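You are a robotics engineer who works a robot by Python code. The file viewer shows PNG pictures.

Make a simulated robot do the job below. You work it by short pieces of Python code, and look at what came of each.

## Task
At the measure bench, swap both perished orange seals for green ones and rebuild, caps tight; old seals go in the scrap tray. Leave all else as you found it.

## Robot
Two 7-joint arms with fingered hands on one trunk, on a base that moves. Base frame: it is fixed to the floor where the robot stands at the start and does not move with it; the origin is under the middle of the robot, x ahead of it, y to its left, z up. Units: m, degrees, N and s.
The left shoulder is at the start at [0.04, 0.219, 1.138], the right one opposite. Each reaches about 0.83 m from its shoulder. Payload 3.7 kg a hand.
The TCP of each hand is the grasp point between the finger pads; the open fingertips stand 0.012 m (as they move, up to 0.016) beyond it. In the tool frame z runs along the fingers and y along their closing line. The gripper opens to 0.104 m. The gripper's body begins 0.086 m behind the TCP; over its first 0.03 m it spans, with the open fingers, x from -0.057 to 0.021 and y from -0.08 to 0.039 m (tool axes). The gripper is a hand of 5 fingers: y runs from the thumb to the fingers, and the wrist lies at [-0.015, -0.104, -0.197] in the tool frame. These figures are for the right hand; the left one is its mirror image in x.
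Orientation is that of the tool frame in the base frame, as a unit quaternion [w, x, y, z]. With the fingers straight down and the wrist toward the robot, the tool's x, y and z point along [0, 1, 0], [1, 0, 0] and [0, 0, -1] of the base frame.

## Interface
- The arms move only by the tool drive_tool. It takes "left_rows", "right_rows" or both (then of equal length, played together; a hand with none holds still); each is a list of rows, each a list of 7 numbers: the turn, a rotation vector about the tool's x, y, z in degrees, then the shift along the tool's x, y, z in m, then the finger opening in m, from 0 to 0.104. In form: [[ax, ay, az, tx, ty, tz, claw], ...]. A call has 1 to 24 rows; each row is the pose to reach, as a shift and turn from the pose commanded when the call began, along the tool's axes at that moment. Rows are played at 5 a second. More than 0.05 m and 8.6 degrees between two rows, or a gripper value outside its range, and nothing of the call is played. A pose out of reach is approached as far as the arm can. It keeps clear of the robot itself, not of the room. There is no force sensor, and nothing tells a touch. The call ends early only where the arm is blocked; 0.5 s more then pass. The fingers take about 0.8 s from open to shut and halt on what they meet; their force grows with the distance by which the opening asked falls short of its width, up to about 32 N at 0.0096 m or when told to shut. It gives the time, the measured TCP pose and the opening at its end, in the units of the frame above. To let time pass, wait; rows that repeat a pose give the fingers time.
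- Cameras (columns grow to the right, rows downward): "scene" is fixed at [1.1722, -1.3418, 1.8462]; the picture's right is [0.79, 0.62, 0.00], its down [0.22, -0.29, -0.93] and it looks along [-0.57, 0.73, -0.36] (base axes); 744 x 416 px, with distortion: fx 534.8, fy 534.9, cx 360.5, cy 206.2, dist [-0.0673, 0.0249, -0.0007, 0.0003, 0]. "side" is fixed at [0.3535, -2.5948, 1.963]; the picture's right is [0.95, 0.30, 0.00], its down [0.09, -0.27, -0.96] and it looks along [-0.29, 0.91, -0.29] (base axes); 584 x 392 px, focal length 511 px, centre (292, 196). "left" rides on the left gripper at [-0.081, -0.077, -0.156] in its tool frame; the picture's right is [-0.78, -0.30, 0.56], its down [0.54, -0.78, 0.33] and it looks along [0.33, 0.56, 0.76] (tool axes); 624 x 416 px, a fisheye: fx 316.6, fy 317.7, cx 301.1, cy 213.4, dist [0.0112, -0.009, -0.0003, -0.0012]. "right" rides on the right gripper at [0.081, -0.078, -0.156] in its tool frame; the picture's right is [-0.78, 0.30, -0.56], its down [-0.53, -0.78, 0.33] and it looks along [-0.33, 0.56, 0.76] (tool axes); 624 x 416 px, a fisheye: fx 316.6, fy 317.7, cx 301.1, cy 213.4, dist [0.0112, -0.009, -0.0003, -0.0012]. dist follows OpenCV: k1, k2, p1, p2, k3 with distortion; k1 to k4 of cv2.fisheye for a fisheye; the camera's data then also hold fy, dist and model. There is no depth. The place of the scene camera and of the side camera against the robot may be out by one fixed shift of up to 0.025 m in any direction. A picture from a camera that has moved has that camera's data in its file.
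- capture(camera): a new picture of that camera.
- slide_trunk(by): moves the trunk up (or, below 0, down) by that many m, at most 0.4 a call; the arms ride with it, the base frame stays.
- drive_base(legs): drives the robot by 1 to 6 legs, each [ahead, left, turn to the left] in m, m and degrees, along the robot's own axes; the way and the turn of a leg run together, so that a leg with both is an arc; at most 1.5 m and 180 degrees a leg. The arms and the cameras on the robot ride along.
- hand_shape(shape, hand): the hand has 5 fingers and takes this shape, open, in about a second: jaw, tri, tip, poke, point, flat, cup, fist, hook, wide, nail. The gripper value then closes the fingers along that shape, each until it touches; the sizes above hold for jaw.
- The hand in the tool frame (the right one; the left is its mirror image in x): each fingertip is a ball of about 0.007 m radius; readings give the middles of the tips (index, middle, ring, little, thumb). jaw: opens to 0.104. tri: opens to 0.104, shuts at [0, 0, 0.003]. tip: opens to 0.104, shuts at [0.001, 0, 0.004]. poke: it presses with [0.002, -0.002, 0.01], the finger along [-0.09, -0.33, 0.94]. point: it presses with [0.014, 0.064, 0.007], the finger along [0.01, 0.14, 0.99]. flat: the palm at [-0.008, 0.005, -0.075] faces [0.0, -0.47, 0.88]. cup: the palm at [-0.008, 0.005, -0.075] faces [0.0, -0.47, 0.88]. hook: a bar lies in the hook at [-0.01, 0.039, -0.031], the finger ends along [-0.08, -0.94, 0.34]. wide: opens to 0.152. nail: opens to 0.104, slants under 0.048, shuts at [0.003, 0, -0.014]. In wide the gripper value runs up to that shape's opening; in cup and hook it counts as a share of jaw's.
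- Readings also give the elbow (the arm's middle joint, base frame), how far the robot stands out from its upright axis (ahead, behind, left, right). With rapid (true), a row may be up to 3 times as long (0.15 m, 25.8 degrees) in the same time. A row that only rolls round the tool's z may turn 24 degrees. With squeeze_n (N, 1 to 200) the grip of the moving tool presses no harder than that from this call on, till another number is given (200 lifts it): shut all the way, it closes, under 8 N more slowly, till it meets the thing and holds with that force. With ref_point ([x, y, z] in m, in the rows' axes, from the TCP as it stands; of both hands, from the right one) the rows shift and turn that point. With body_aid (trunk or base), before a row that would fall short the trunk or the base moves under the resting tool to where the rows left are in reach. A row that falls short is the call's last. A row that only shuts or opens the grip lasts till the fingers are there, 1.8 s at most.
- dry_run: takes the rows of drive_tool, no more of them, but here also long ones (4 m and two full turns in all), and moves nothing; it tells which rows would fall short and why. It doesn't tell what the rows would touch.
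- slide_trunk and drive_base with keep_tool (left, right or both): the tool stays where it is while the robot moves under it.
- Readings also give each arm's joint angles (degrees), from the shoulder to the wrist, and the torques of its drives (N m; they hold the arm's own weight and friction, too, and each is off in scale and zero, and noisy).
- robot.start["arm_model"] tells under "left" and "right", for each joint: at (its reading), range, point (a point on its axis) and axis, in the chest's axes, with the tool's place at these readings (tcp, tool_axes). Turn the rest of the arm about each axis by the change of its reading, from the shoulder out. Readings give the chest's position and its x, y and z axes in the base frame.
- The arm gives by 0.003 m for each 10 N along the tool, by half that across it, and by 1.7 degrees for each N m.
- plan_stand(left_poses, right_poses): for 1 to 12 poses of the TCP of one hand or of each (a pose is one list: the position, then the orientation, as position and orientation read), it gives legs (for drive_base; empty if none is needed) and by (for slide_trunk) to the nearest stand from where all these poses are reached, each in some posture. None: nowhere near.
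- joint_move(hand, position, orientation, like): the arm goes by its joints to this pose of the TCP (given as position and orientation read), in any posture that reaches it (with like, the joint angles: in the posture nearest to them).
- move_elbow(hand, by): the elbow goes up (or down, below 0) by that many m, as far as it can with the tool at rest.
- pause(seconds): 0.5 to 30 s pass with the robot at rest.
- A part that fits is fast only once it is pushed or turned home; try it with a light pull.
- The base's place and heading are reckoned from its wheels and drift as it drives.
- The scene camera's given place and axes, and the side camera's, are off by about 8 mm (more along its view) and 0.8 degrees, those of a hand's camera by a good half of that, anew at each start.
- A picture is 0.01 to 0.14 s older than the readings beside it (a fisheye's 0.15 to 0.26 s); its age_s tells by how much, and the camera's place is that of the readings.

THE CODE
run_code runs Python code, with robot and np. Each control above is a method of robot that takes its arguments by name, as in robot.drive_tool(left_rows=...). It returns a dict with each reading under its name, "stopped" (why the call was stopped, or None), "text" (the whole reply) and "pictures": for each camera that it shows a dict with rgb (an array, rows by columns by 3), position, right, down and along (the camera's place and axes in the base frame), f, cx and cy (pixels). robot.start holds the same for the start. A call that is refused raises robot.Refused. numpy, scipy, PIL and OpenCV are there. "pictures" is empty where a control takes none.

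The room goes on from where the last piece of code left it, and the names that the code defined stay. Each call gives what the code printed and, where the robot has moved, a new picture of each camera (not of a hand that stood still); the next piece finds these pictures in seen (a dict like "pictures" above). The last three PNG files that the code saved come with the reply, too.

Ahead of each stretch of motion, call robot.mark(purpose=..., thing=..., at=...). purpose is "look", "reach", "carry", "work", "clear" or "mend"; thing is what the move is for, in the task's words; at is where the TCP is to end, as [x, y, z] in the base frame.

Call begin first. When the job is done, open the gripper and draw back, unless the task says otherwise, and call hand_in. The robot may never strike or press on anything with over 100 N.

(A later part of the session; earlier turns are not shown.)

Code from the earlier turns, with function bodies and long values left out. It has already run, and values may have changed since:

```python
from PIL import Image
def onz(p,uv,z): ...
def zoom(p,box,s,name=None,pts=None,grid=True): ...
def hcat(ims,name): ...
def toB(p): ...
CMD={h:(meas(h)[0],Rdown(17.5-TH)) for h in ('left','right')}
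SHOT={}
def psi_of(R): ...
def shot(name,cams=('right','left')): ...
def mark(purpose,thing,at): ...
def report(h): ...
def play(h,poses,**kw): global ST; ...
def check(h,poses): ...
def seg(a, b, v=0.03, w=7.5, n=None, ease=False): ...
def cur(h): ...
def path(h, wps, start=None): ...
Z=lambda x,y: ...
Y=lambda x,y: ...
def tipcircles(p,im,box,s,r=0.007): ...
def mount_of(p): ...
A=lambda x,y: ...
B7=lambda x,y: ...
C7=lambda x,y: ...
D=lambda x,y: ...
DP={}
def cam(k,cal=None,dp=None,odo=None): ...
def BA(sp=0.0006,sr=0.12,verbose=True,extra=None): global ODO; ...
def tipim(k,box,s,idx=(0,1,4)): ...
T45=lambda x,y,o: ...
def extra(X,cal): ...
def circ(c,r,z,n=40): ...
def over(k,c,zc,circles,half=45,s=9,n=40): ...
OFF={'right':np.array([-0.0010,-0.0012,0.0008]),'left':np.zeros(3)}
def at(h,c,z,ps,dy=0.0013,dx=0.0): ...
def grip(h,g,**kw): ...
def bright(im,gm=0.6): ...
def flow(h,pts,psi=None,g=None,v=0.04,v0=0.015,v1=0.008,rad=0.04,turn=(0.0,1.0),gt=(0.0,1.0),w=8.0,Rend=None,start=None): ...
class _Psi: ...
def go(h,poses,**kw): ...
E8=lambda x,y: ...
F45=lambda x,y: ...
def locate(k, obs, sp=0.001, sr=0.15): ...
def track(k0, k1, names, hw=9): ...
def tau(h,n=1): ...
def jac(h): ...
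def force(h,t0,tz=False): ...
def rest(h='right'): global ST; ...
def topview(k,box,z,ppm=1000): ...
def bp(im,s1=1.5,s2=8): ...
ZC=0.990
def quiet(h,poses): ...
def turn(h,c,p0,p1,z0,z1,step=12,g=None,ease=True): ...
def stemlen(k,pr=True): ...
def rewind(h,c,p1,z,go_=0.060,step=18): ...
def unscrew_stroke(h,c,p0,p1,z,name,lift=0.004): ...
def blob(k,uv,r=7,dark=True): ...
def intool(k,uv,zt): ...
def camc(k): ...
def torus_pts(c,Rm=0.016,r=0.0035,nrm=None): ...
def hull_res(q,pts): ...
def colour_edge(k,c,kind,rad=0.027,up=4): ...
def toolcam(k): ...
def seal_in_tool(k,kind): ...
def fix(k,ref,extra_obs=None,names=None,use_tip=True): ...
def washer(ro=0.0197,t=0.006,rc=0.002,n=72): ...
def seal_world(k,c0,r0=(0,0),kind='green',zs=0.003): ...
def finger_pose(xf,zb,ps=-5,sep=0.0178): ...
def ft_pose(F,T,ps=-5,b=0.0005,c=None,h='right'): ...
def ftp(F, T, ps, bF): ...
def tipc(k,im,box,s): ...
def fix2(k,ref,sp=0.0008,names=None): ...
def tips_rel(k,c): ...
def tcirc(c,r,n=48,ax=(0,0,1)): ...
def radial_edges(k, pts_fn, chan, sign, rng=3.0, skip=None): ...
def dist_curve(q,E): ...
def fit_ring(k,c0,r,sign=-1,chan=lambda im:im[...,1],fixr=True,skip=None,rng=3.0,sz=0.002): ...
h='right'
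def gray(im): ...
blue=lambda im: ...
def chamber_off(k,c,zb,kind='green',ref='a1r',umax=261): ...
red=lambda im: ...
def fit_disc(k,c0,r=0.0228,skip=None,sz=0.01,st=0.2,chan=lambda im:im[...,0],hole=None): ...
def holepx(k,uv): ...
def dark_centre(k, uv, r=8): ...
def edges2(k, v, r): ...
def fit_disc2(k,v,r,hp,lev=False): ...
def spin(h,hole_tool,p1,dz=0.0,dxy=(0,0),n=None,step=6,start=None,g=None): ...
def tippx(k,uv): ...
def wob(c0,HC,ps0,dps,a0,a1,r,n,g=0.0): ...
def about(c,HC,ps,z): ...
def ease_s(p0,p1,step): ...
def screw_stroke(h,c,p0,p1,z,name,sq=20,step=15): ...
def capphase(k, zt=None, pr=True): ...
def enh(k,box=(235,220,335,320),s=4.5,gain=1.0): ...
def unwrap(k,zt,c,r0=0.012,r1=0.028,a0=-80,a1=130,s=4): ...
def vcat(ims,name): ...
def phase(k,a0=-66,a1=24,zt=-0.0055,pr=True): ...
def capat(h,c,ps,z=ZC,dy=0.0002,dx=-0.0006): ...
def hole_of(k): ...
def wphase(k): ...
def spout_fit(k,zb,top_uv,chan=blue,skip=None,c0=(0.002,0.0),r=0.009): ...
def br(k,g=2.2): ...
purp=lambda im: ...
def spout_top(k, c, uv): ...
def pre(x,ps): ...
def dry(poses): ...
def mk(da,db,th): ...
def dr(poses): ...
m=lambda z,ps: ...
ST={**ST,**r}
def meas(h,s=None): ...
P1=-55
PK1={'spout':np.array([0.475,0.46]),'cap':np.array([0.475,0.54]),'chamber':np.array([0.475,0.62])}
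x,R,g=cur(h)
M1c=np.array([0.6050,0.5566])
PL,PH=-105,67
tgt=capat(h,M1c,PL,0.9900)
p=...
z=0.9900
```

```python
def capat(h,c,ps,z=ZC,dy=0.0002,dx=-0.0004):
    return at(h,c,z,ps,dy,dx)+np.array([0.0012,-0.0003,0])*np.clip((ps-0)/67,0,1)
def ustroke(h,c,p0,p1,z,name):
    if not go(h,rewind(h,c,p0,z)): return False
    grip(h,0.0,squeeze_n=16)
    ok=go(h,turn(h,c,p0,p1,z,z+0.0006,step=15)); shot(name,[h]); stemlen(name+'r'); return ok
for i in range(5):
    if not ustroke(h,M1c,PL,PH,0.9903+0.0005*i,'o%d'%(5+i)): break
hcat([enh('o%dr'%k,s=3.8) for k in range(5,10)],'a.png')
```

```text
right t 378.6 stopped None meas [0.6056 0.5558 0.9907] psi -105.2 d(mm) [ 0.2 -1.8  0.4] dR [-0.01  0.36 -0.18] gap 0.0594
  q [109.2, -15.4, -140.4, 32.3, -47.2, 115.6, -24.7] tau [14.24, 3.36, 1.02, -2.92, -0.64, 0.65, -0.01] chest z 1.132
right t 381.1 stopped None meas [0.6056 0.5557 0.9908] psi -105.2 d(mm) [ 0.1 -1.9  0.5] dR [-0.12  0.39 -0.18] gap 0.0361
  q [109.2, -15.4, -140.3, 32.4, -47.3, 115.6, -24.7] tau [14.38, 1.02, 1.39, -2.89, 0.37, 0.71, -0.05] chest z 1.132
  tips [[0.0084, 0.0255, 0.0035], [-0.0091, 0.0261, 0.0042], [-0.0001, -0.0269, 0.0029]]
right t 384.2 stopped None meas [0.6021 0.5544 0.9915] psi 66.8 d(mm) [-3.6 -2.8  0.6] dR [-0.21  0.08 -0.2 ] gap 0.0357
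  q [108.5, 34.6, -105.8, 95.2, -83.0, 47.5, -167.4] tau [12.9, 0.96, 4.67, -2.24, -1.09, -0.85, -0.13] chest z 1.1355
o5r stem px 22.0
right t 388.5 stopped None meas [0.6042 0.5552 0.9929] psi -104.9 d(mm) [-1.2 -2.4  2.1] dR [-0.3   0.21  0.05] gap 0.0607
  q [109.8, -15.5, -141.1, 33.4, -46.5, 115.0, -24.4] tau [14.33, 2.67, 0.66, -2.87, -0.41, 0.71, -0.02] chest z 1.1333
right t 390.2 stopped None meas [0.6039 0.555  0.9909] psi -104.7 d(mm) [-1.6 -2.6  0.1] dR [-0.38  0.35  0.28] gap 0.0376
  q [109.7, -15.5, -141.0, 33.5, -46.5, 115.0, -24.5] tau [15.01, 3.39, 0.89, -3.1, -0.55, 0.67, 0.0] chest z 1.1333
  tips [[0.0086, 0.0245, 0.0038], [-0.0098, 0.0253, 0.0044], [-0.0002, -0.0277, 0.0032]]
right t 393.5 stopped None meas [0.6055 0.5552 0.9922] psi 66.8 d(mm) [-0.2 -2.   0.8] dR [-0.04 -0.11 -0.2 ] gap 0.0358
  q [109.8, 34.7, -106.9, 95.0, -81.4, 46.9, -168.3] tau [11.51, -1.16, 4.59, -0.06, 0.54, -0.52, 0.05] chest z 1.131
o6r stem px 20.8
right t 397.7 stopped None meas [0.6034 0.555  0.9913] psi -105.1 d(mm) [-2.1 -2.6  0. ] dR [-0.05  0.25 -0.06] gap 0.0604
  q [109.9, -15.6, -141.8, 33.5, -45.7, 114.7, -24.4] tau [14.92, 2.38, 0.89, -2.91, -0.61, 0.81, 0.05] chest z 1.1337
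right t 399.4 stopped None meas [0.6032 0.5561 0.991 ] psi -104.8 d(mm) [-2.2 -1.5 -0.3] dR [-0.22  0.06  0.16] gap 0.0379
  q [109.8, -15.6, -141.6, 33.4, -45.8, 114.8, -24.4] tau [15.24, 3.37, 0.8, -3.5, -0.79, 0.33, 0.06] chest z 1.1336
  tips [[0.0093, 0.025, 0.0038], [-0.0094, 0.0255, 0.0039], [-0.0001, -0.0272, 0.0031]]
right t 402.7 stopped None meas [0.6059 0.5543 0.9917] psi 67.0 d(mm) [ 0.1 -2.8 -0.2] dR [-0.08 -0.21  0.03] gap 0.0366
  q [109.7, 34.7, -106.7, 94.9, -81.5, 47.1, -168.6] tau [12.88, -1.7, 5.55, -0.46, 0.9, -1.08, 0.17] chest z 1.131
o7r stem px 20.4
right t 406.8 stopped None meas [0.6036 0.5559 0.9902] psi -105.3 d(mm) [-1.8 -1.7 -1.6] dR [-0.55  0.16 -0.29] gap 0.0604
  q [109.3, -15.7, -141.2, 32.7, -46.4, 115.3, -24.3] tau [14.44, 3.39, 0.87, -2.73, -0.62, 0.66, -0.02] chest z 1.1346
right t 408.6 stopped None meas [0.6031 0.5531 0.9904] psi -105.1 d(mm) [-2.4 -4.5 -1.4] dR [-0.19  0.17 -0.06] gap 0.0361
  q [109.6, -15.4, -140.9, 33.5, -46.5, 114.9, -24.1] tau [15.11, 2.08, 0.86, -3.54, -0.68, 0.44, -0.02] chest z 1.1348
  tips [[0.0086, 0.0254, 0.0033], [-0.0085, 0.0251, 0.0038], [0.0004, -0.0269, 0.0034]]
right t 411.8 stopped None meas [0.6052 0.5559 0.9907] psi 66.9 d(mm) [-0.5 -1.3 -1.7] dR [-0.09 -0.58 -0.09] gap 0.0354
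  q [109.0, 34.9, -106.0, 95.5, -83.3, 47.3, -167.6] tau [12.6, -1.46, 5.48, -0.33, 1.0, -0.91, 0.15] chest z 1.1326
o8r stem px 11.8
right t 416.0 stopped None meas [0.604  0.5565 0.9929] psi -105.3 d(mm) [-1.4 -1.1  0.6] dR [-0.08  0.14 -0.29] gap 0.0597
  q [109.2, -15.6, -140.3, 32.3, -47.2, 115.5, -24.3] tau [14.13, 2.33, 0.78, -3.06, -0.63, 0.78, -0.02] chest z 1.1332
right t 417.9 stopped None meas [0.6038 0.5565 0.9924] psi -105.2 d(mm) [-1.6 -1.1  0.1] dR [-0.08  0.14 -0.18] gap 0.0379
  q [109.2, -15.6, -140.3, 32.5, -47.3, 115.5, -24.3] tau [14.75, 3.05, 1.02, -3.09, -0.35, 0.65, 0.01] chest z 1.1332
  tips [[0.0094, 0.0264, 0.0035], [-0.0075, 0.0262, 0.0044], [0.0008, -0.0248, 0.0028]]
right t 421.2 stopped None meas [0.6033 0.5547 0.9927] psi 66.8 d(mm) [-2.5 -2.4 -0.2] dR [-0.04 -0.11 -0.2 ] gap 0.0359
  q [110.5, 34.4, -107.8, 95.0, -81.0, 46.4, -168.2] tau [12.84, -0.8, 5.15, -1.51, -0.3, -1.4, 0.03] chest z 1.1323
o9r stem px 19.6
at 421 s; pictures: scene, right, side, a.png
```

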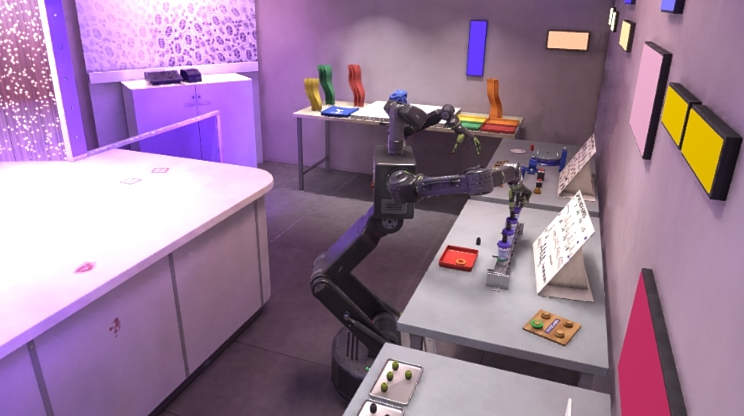

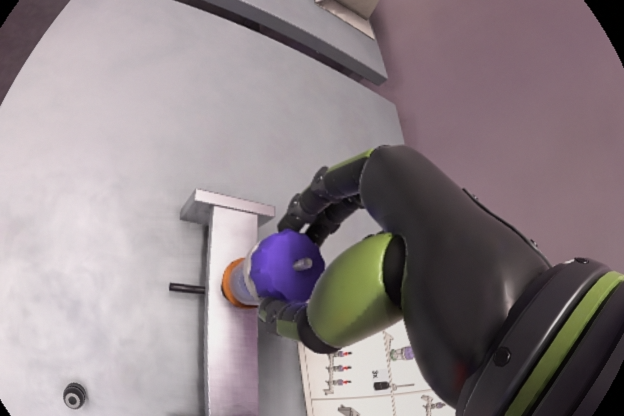

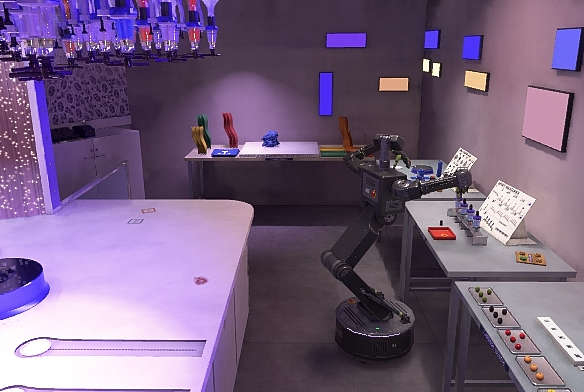

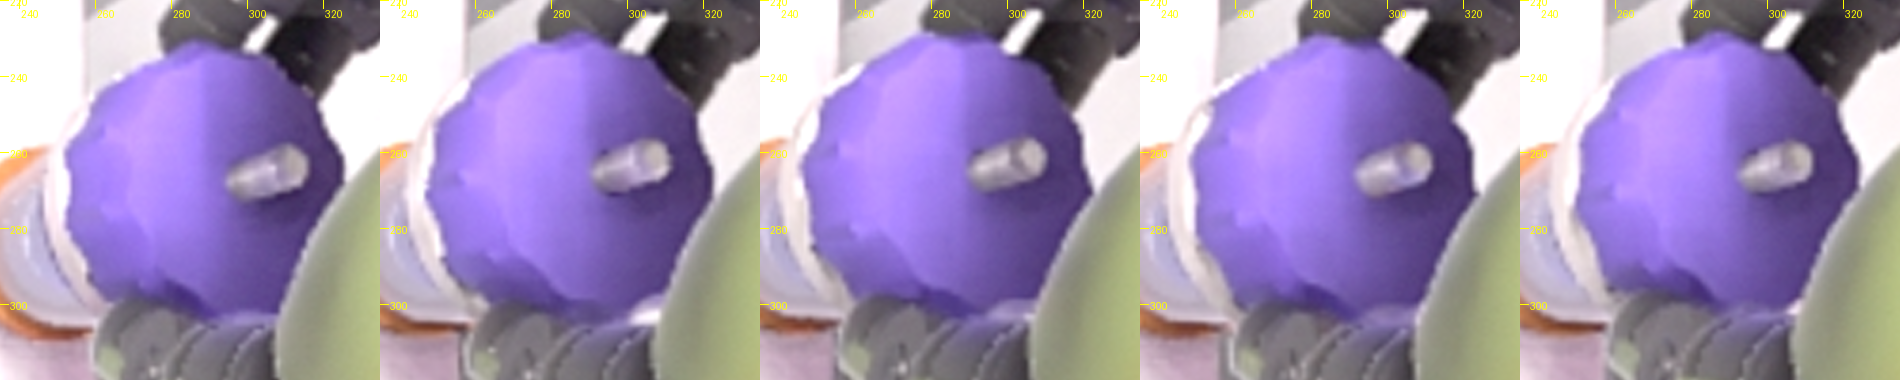

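```python
z=0.9935
go(h,rewind(h,M1c,-90,z)); grip(h,0.0,squeeze_n=16); shot('p0',[h])
p=turn(h,M1c,-90,25,z,z+0.0005,step=15); n=len(p)
p=[(x+[0,0,0.0045*np.clip((i-n+5)/4,0,1)],R,g) for i,(x,R,g) in enumerate(p)]
go(h,p); rest(); shot('p1',[h]); stemlen('p1r')
hcat([enh(k,s=6) for k in ['p0r','p1r']],'a.png')
```

```text
right t 425.1 stopped None meas [0.6051 0.5558 0.9938] psi -90.0 d(mm) [-0.3 -1.9  0.3] dR [-0.32  0.17  0.02] gap 0.0598
  q [108.2, -7.6, -118.7, 46.5, -71.4, 115.5, -27.2] tau [14.69, 2.58, 2.01, -1.89, -0.67, 0.63, 0.05] chest z 1.1333
right t 426.8 stopped None meas [0.6051 0.5553 0.9939] psi -89.9 d(mm) [-0.3 -2.4  0.4] dR [-0.34  0.05  0.13] gap 0.037
  q [108.2, -7.6, -118.6, 46.7, -71.5, 115.4, -27.2] tau [14.72, 1.7, 2.08, -2.34, -0.67, 0.5, -0.02] chest z 1.1332
  tips [[0.0089, 0.0266, 0.004], [-0.0087, 0.0241, 0.0042], [-0.0001, -0.0272, 0.0031]]
right t 429.3 stopped None meas [0.6037 0.5543 0.9979] psi 24.9 d(mm) [-1.4 -3.4 -0.6] dR [ 0.15  0.17 -0.09] gap 0.0354
  q [114.0, 27.8, -108.8, 101.9, -106.5, 64.7, -106.3] tau [12.95, -0.37, 4.45, -1.16, -0.89, -0.49, 0.14] chest z 1.1323
right t 429.8 stopped None meas [0.6037 0.5542 0.9979] psi 24.8 d(mm) [-1.4 -3.5 -0.6] dR [ 0.07  0.25 -0.24] gap 0.0354
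  q [114.1, 27.8, -108.9, 101.9, -106.5, 64.8, -106.1] tau [12.57, -0.93, 4.47, -1.29, -0.8, -0.39, 0.13] chest z 1.1323
p1r stem px 13.4
at 430 s; pictures: scene, right, side, a.png
```

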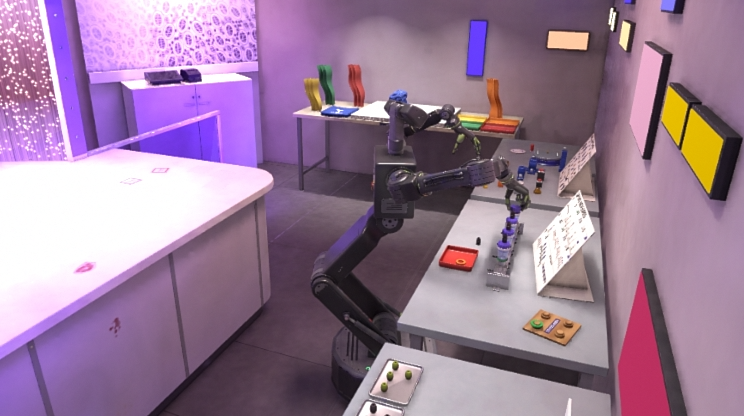

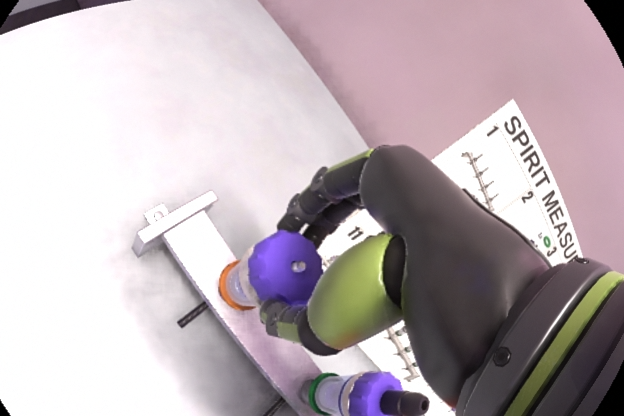

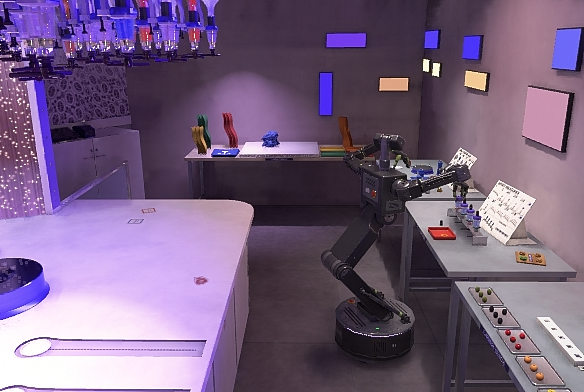

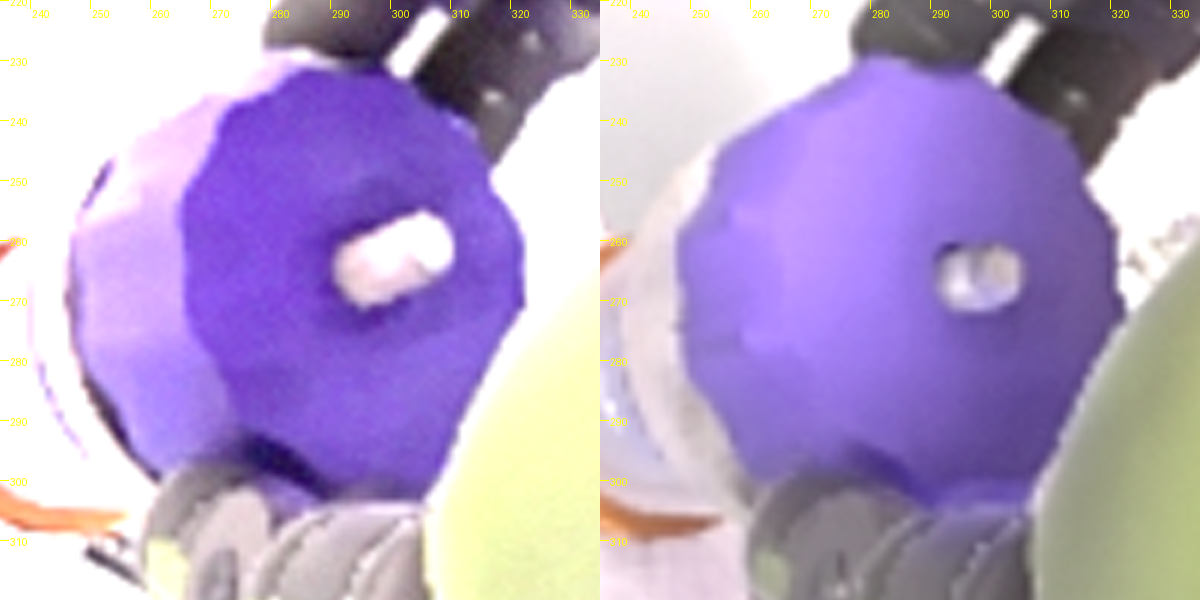

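```python
x,R,g=cur(h)
OFF[h]=np.array([-0.0005,-0.0015,0.0003])
tgt=at(h,PK1['cap'],0.8612,P1,dy=0.0003)
mark('carry','purple cap',tgt)
p0=flow(h,[[x[0]+0.0003,x[1]+0.0003,1.03]],v=0.012,v0=0.004,v1=0.012)
p=p0+flow(h,[[x[0],x[1],1.045],[0.50,0.545,1.01],[tgt[0],tgt[1],0.92],tgt],psi=P1,v=0.04,v0=0.012,v1=0.003,rad=0.025,turn=(0.03,0.75),w=8.3,start=p0[-1])
print(len(p),[q[0].round(3).tolist() for q in p])
if go(h,p):
    shot('p2',[h])
    mark('clear','purple cap',tgt+[0,0,0.06])
    grip(h,0.062); shot('p3',[h])
    hcat([zoom(br(k,1.5),(225,215,345,325),6) for k in ('p2r','p3r')],'a.png')
```

```text
19 [[0.605, 0.558, 1.006], [0.605, 0.558, 1.018], [0.605, 0.558, 1.03], [0.596, 0.557, 1.04], [0.575, 0.554, 1.035], [0.557, 0.552, 1.029], [0.541, 0.55, 1.024], [0.527, 0.548, 1.019], [0.513, 0.547, 1.013], [0.502, 0.545, 1.003], [0.494, 0.544, 0.989], [0.49, 0.544, 0.973], [0.485, 0.543, 0.954], [0.479, 0.542, 0.93], [0.476, 0.542, 0.907], [0.475, 0.542, 0.889], [0.475, 0.542, 0.875], [0.475, 0.542, 0.866], [0.475, 0.542, 0.861]]
right t 433.9 stopped None meas [0.4731 0.5396 0.8626] psi -55.0 d(mm) [-2.2 -2.1  1.7] dR [-0.21 -0.15  0.02] gap 0.0354
  q [105.3, -1.4, -119.4, 98.3, -85.9, 95.3, -12.4] tau [10.23, 1.27, 2.53, -0.94, -0.29, 0.28, -0.03] chest z 1.1307
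right t 435.8 stopped None meas [0.474  0.5394 0.8618] psi -55.0 d(mm) [-1.3 -2.3  0.9] dR [-0.32 -0.16  0.02] gap 0.0519
  q [105.3, -1.4, -119.4, 98.3, -85.9, 95.4, -12.5] tau [10.53, 1.84, 2.87, -0.43, 0.1, 0.15, -0.1] chest z 1.1306
  tips [[0.0086, 0.0347, 0.0046], [-0.0088, 0.0347, 0.0038], [0.0008, -0.0316, 0.0022]]
at 436 s; pictures: scene, right, side, a.png
```

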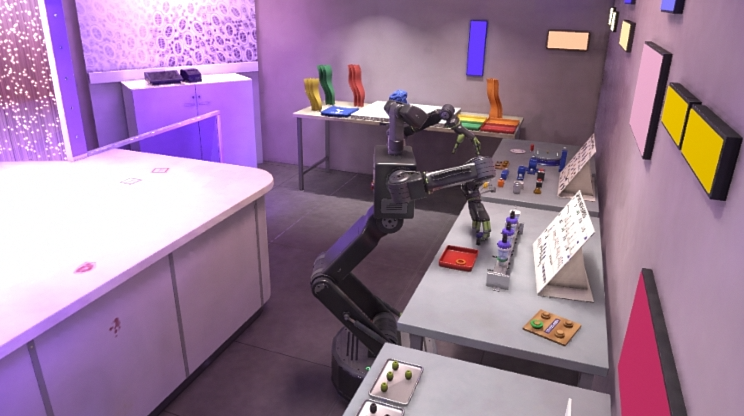

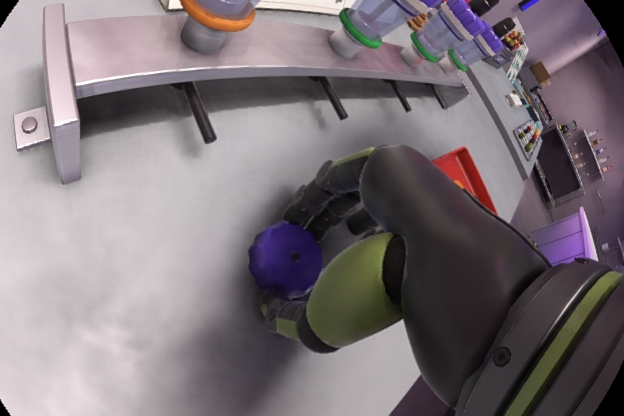

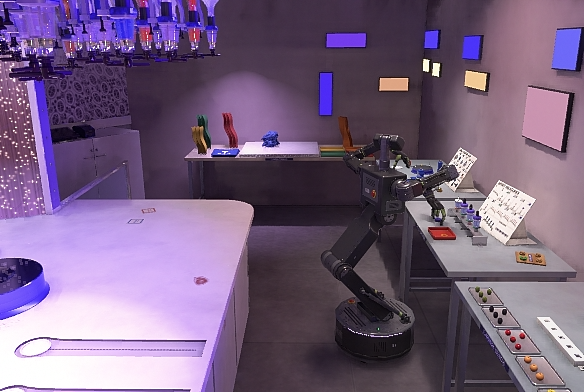

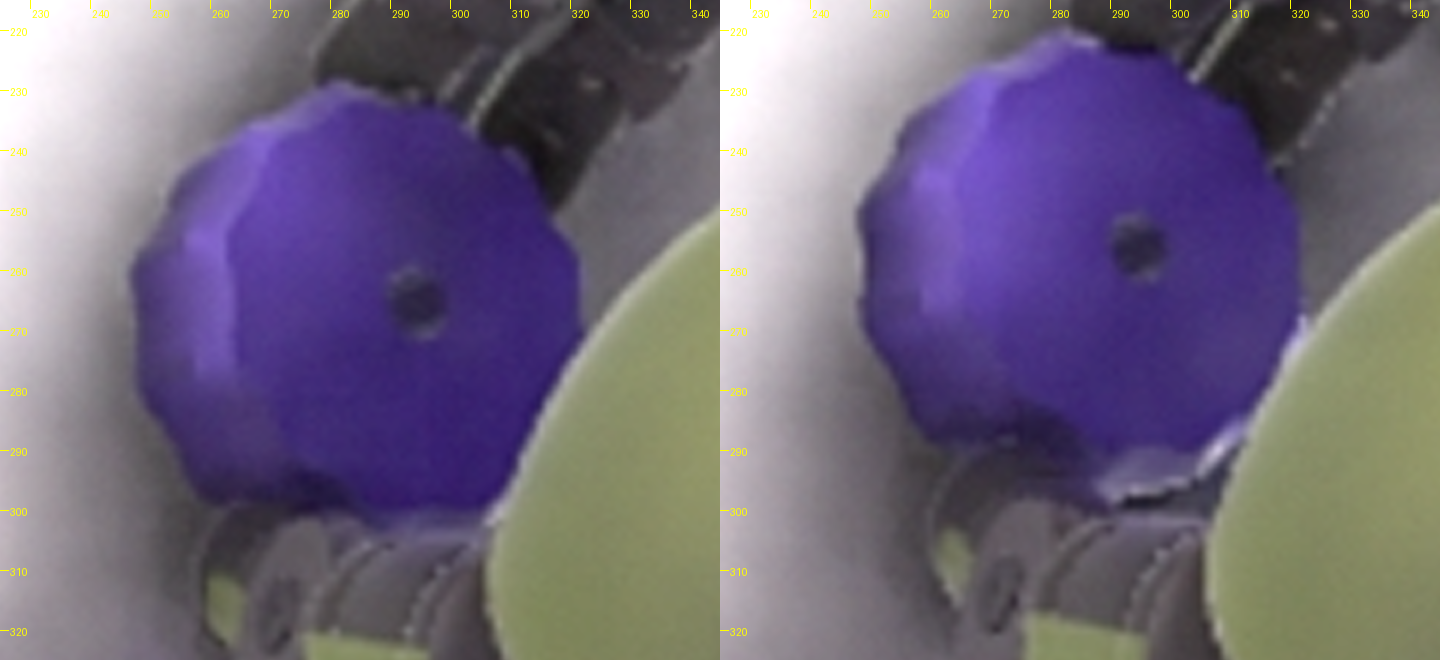

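```python
def meas_cam(k):
    DP[k]=np.zeros(6); return cam(k)
x_,R_=meas_cam('p3r')['tool']; hp,_=dark_centre('p3r',(294.7,256)); CAP1=(x_+R_@intool('p3r',hp,x_[2]-0.8675)); print(CAP1, 'cmd-space',CMD[h][0]+CMD[h][1]@intool('p3r',hp,x_[2]-0.8675))
x,R,g=cur(h)
OFF[h]=np.array([-0.0003,-0.0010,0.0])
tgt=at(h,M1c,0.9785,P1,dy=-0.0005)
mark('reach','cream disc',tgt)
p0=[(x+[0,0,0.003],R,g),(x+[0,0,0.008],R,g)]
p=p0+flow(h,[[x[0],x[1],0.93],[0.52,0.548,1.03],[tgt[0],tgt[1],1.042],tgt],v=0.045,v0=0.01,v1=0.004,rad=0.03,start=p0[-1])
if go(h,p):
    rest(); shot('q1',[h]); x_,R_=fix2('q1r','n2r')
    print('stem in tool',R_.T@(np.r_[M1c,0.979]-x_))
    Image.fromarray(SHOT['q1r']['rgb']).resize((1248,832),Image.BICUBIC).save('a.png')
```

```text
[0.4791 0.5374 0.8675] cmd-space [0.4804 0.5397 0.8666]
right t 439.2 stopped None meas [0.6049 0.5553 0.9767] psi -55.2 d(mm) [-0.7 -1.9 -1.8] dR [-0.13  0.1  -0.24] gap 0.0609
  q [113.4, 0.8, -118.2, 72.4, -83.7, 100.0, -43.9] tau [13.73, 2.72, 2.76, -1.74, -0.88, 0.55, 0.07] chest z 1.1334
right t 439.8 stopped None meas [0.6048 0.5553 0.977 ] psi -55.2 d(mm) [-0.8 -1.9 -1.5] dR [-0.13  0.1  -0.24] gap 0.0609
  q [113.4, 0.8, -118.2, 72.4, -83.7, 100.0, -43.9] tau [13.91, 2.79, 2.76, -2.12, -0.85, 0.6, 0.03] chest z 1.1334
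q1r 11 true [0.6053 0.5559 0.9767] true-cmd [-0.3 -1.3 -1.8]
stem in tool [ 0.0001 -0.0007 -0.0023]
at 440 s; pictures: scene, right, side, a.png
```

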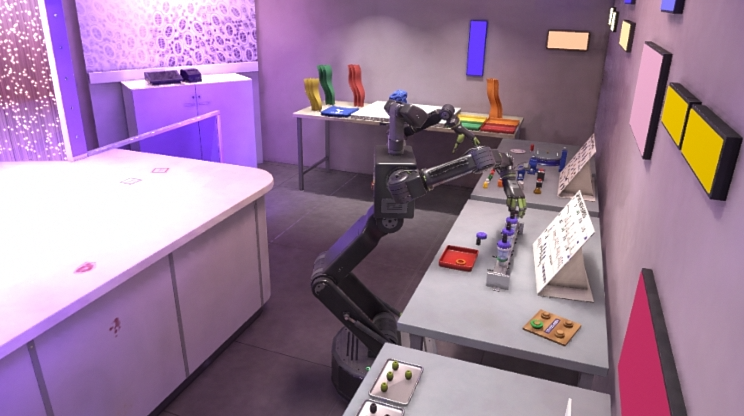

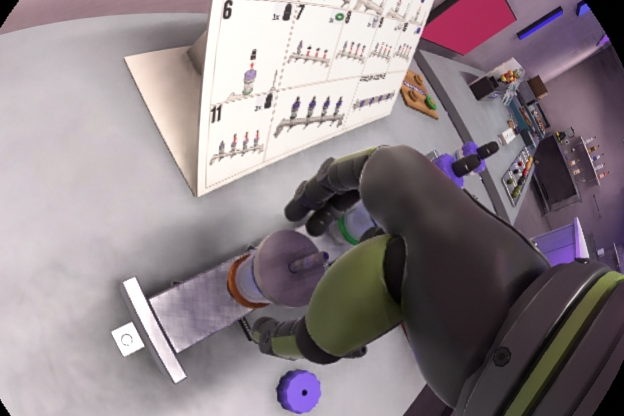

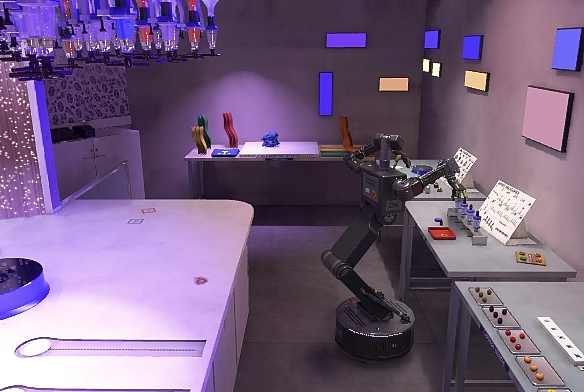

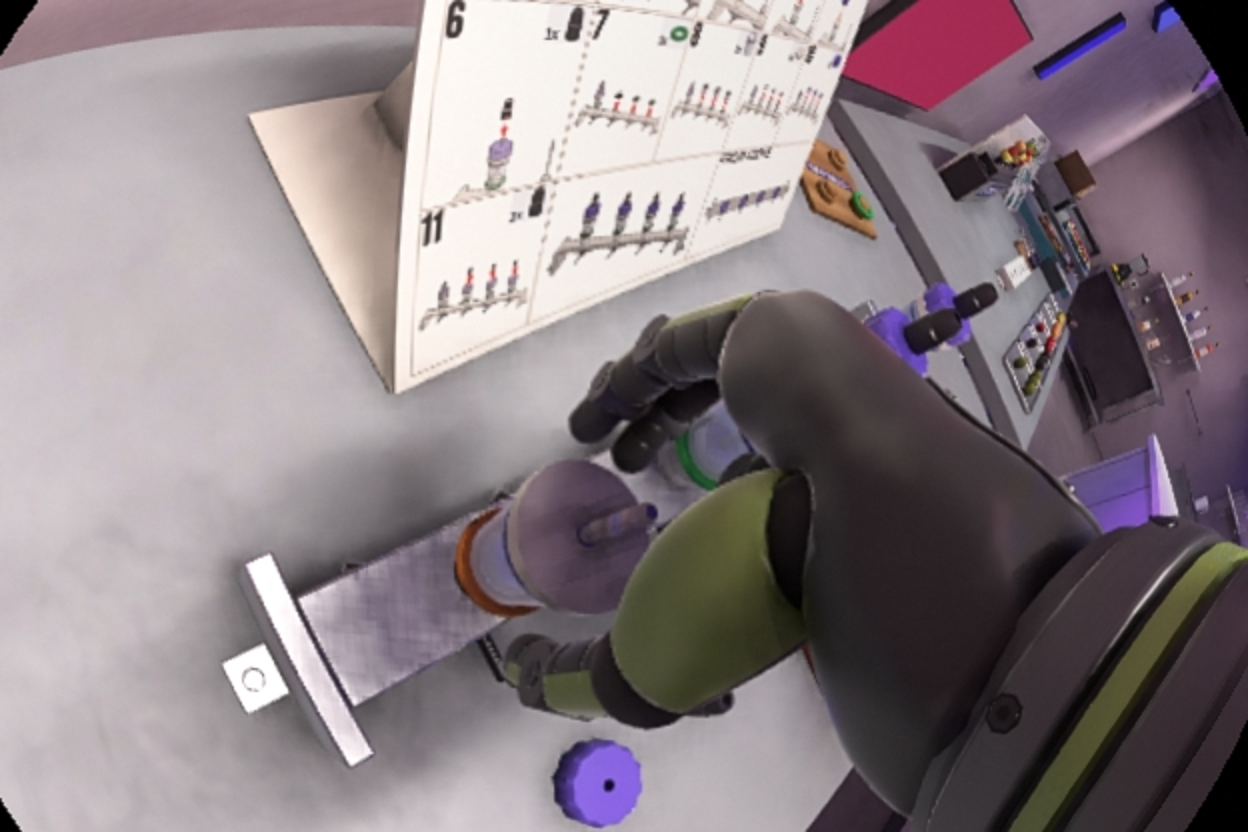

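```python
q=blob('q1r',(304.3,392.5),r=4.5); CAP1=onz(cam('q1r'),q,0.8675); print(CAP1)
x,R,g=cur(h); t=x+[0,0,0.002]
play(h,[(t,R,0.054),(t,R,0.0)],squeeze_n=10); shot('q2',[h]); x_,R_=fix2('q2r','n2r'); print(ST['right_fingertips'])
OFF[h]=np.array([-0.0008,-0.0018,0.0005])
tgt=at(h,CAP1[:2],0.8735,P1,dy=-0.0005)
mark('carry','cream disc',tgt)
p0=flow(h,[[t[0],t[1],1.018]],v=0.012,v0=0.004,v1=0.012)
play(h,p0); shot('q3',[h])
hcat([zoom(br(k,1.3),(225,215,345,325),6) for k in ('q2r','q3r')],'a.png')
```

```text
[0.481  0.539  0.8675]
right t 441.4 stopped None meas [0.605  0.5544 0.9805] psi -55.2 d(mm) [-0.5 -2.8  0. ] dR [-0.13  0.1  -0.24] gap 0.0403
  q [113.7, 1.0, -118.1, 72.7, -83.6, 100.1, -43.9] tau [13.43, 1.98, 2.7, -2.06, -0.86, 0.58, 0.04] chest z 1.1334
q2r 11 true [0.6049 0.5551 0.9795] true-cmd [-0.7 -2.1 -1. ]
[[0.0088, 0.0248, 0.0043], [-0.0095, 0.0259, 0.0031], [-0.0251, -0.0068, -0.0561], [-0.0361, -0.0083, -0.0627], [0.0, -0.0286, 0.0028]]
right t 442.8 stopped None meas [0.6046 0.5555 1.0154] psi -55.2 d(mm) [-1.  -1.7 -2.6] dR [-0.13  0.1  -0.24] gap 0.0382
  q [116.7, 1.1, -116.3, 70.9, -82.2, 103.1, -46.8] tau [13.28, 2.24, 2.69, -2.15, -0.95, 0.52, 0.04] chest z 1.1334
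at 443 s; pictures: scene, right, side, a.png
```

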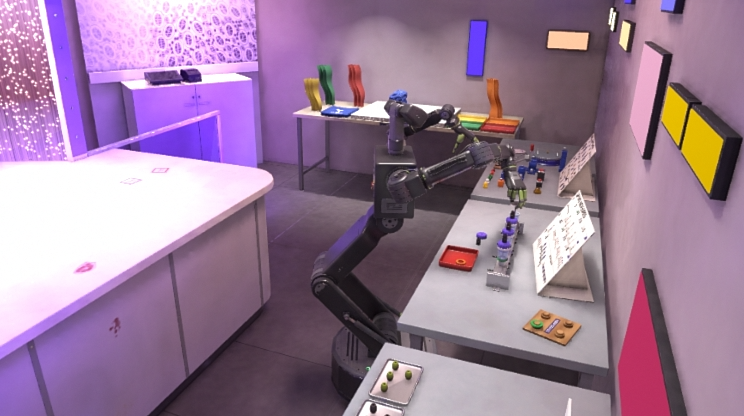

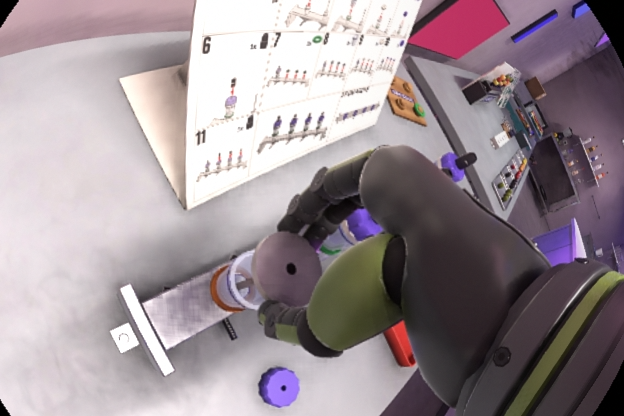

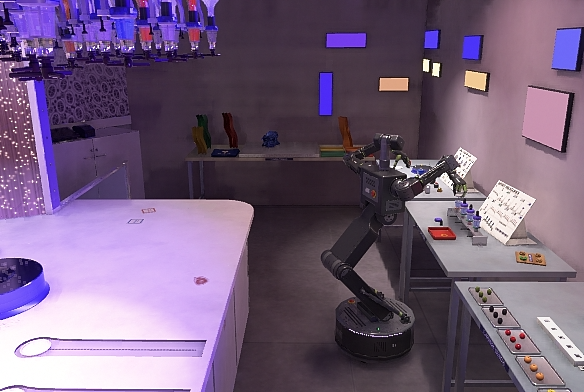

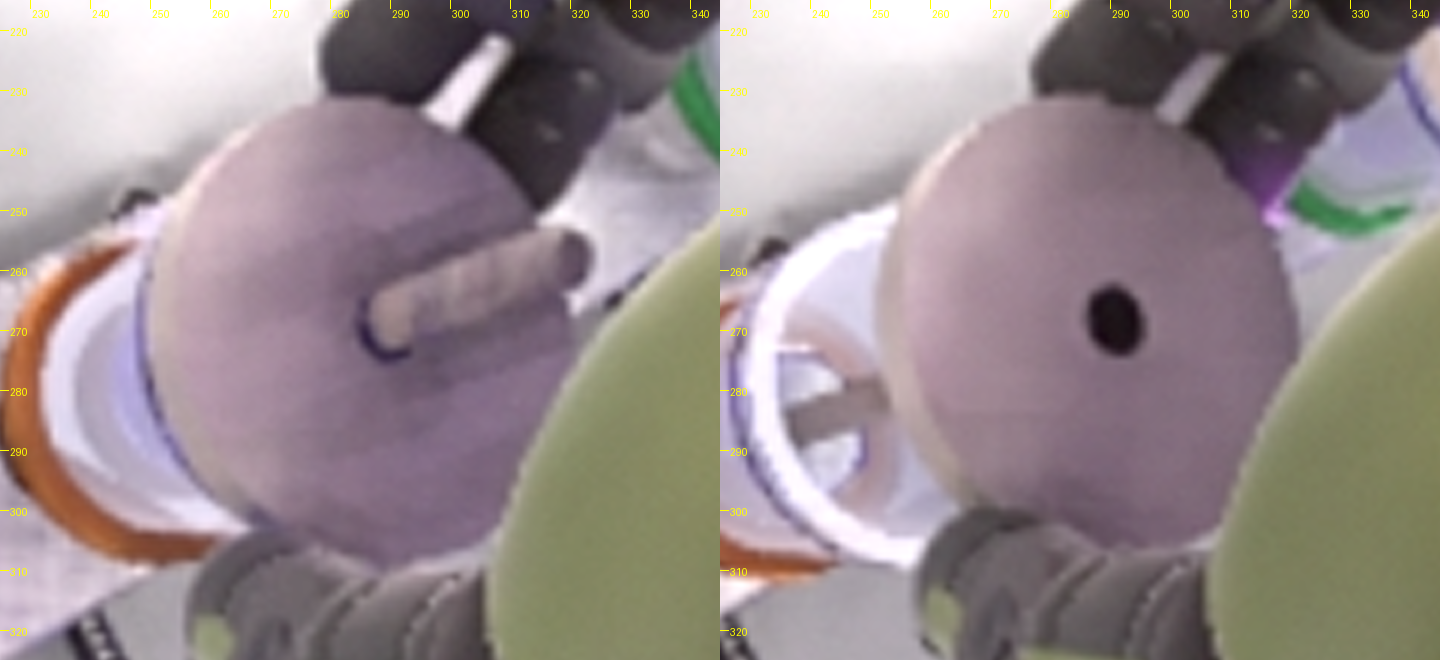

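```python
fix2('q3r','n2r')
x,R,g=cur(h)
tgt=np.array([0.4807,0.5395,0.8728])
p=flow(h,[[x[0],x[1],1.04],[0.505,0.543,1.01],[tgt[0],tgt[1],0.93],tgt],v=0.04,v0=0.01,v1=0.003,rad=0.025)
if go(h,p):
    shot('q4',[h])
    mark('clear','cream disc',tgt+[0,0,0.06])
    grip(h,0.060); shot('q5',[h])
    x,R,g=cur(h)
    OFF[h]=np.array([-0.0005,-0.0015,-0.0010])
    tgt=at(h,M1c,0.9630,P1,dy=-0.001)
    mark('reach','clear chamber',tgt)
    p=flow(h,[[x[0],x[1],0.94],[0.52,0.548,1.03],[tgt[0],tgt[1],1.042],tgt],v=0.045,v0=0.008,v1=0.004,rad=0.03)
    if go(h,p):
        rest(); shot('r1',[h]); x_,R_=fix2('r1r','n2r'); print('stem in tool',R_.T@(np.r_[M1c,0.96]-x_))
    hcat([zoom(br(k,1.3),(225,215,345,325),5) for k in ('q4r','q5r','r1r')],'a.png')
```

```text
q3r 12 true [0.6047 0.5557 1.0152] true-cmd [-0.9 -1.5 -2.8]
right t 445.5 stopped None meas [0.479  0.5377 0.875 ] psi -55.2 d(mm) [-1.7 -1.8  2.2] dR [-0.13  0.1  -0.24] gap 0.0383
  q [106.9, -0.5, -119.1, 98.3, -84.7, 95.6, -13.8] tau [11.64, 1.33, 2.93, -1.05, -0.2, 0.57, 0.0] chest z 1.1328
right t 447.0 stopped None meas [0.4787 0.5378 0.8746] psi -55.2 d(mm) [-2.  -1.7  1.8] dR [-0.13  0.1  -0.24] gap 0.0596
  q [106.9, -0.6, -119.1, 98.3, -84.7, 95.5, -13.8] tau [11.86, 2.54, 3.06, -0.98, -0.35, 0.77, 0.03] chest z 1.1327
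  tips [[0.0086, 0.0366, 0.0039], [-0.0082, 0.0373, 0.0028], [0.0001, -0.0396, 0.0029]]
right t 450.0 stopped None meas [0.6057 0.5549 0.9629] psi -55.2 d(mm) [-0.3 -2.4 -1.1] dR [-0.13  0.1  -0.24] gap 0.0596
  q [112.0, 0.6, -118.9, 72.5, -84.4, 98.9, -43.1] tau [14.12, 2.62, 2.84, -1.77, -0.74, 0.65, 0.07] chest z 1.1326
right t 450.5 stopped None meas [0.6056 0.5549 0.9632] psi -55.2 d(mm) [-0.4 -2.3 -0.8] dR [-0.13  0.1  -0.24] gap 0.0596
  q [112.1, 0.6, -118.8, 72.5, -84.4, 99.0, -43.1] tau [13.82, 2.65, 2.79, -2.0, -0.84, 0.61, 0.02] chest z 1.1326
r1r 10 true [0.6063 0.5558 0.963 ] true-cmd [ 0.2 -1.4 -1. ]
stem in tool [-0.0006 -0.0014  0.003 ]
at 451 s; pictures: scene, right, side, a.png
```

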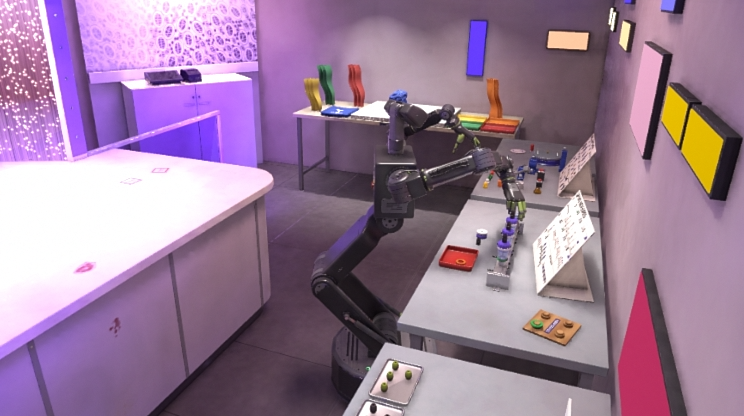

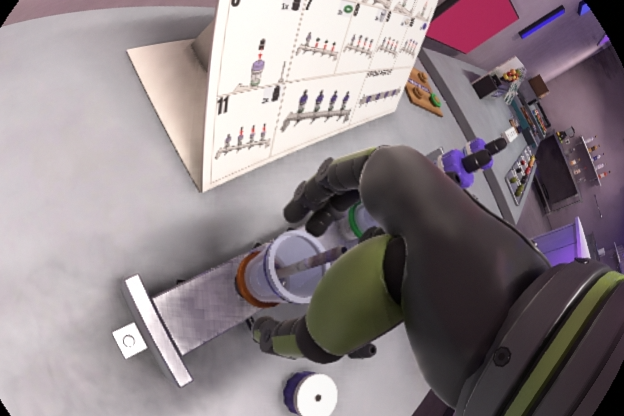

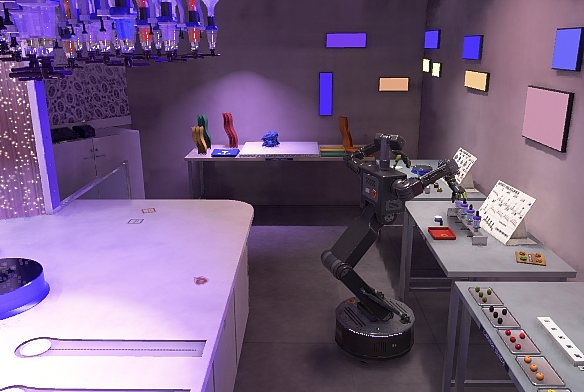

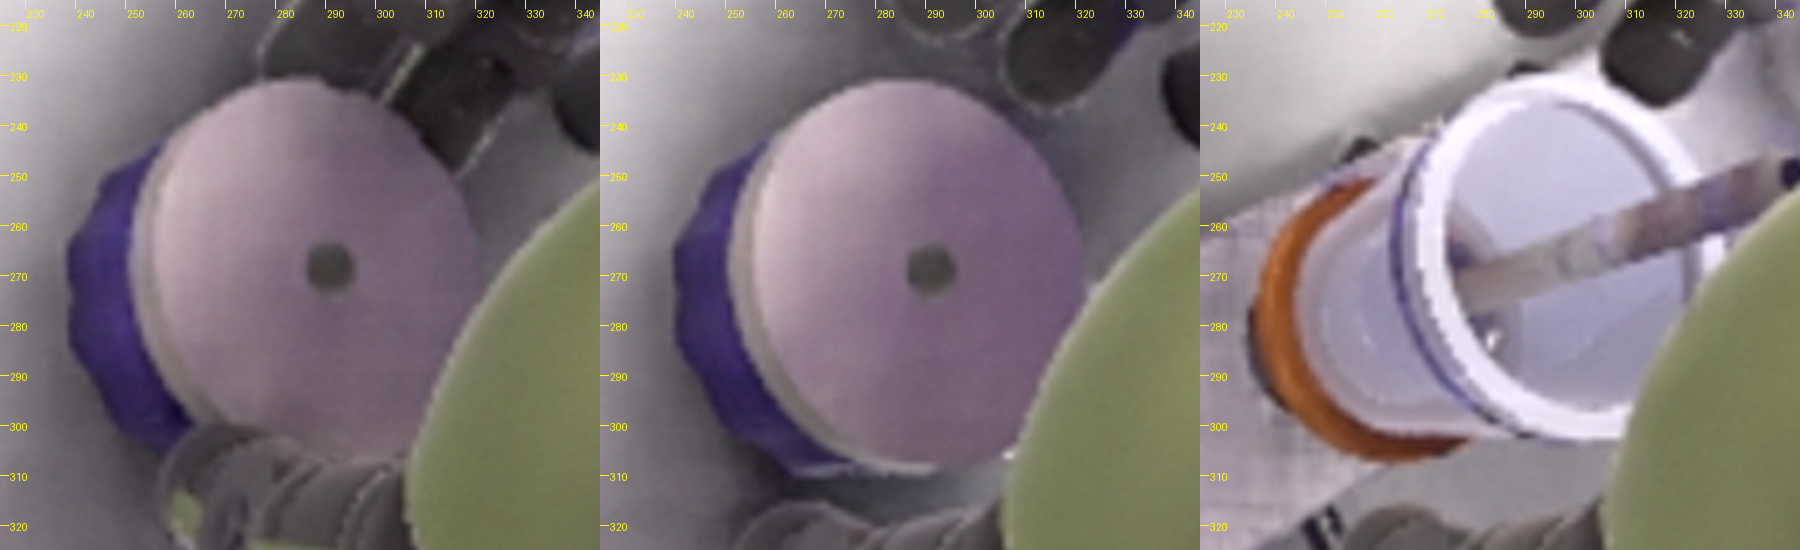

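```python
grip(h,0.0,squeeze_n=10); shot('r2',[h]); fix2('r2r','n2r')
x,R,g=cur(h)
tgt=np.array([0.476,0.627,0.8790])
mark('carry','clear chamber',tgt)
p0=flow(h,[[x[0],x[1],x[2]+0.012]],v=0.004,v0=0.002,v1=0.004)
play(h,p0); shot('r3',[h])
hcat([zoom(br(k,1.2),(225,215,345,325),6) for k in ('r2r','r3r')],'a.png')
```

```text
right t 452.2 stopped None meas [0.6056 0.5548 0.9632] psi -55.2 d(mm) [-0.5 -2.4 -0.8] dR [-0.13  0.1  -0.24] gap 0.0325
  q [112.1, 0.6, -118.8, 72.5, -84.4, 99.0, -43.1] tau [13.53, 2.0, 2.69, -1.98, -0.87, 0.58, 0.05] chest z 1.1326
  tips [[0.0096, 0.0207, 0.0033], [-0.0087, 0.0229, 0.004], [-0.0001, -0.0249, 0.0033]]
r2r 10 true [0.6064 0.5557 0.9631] true-cmd [ 0.3 -1.6 -0.9]
right t 453.6 stopped None meas [0.6057 0.5566 0.975 ] psi -55.2 d(mm) [-0.4 -0.7 -1. ] dR [-0.13  0.1  -0.24] gap 0.0314
  q [113.0, 0.5, -118.3, 72.0, -83.9, 99.9, -43.9] tau [13.4, 2.3, 2.68, -2.12, -0.91, 0.58, 0.04] chest z 1.1326
at 454 s; pictures: scene, right, side, a.png
```

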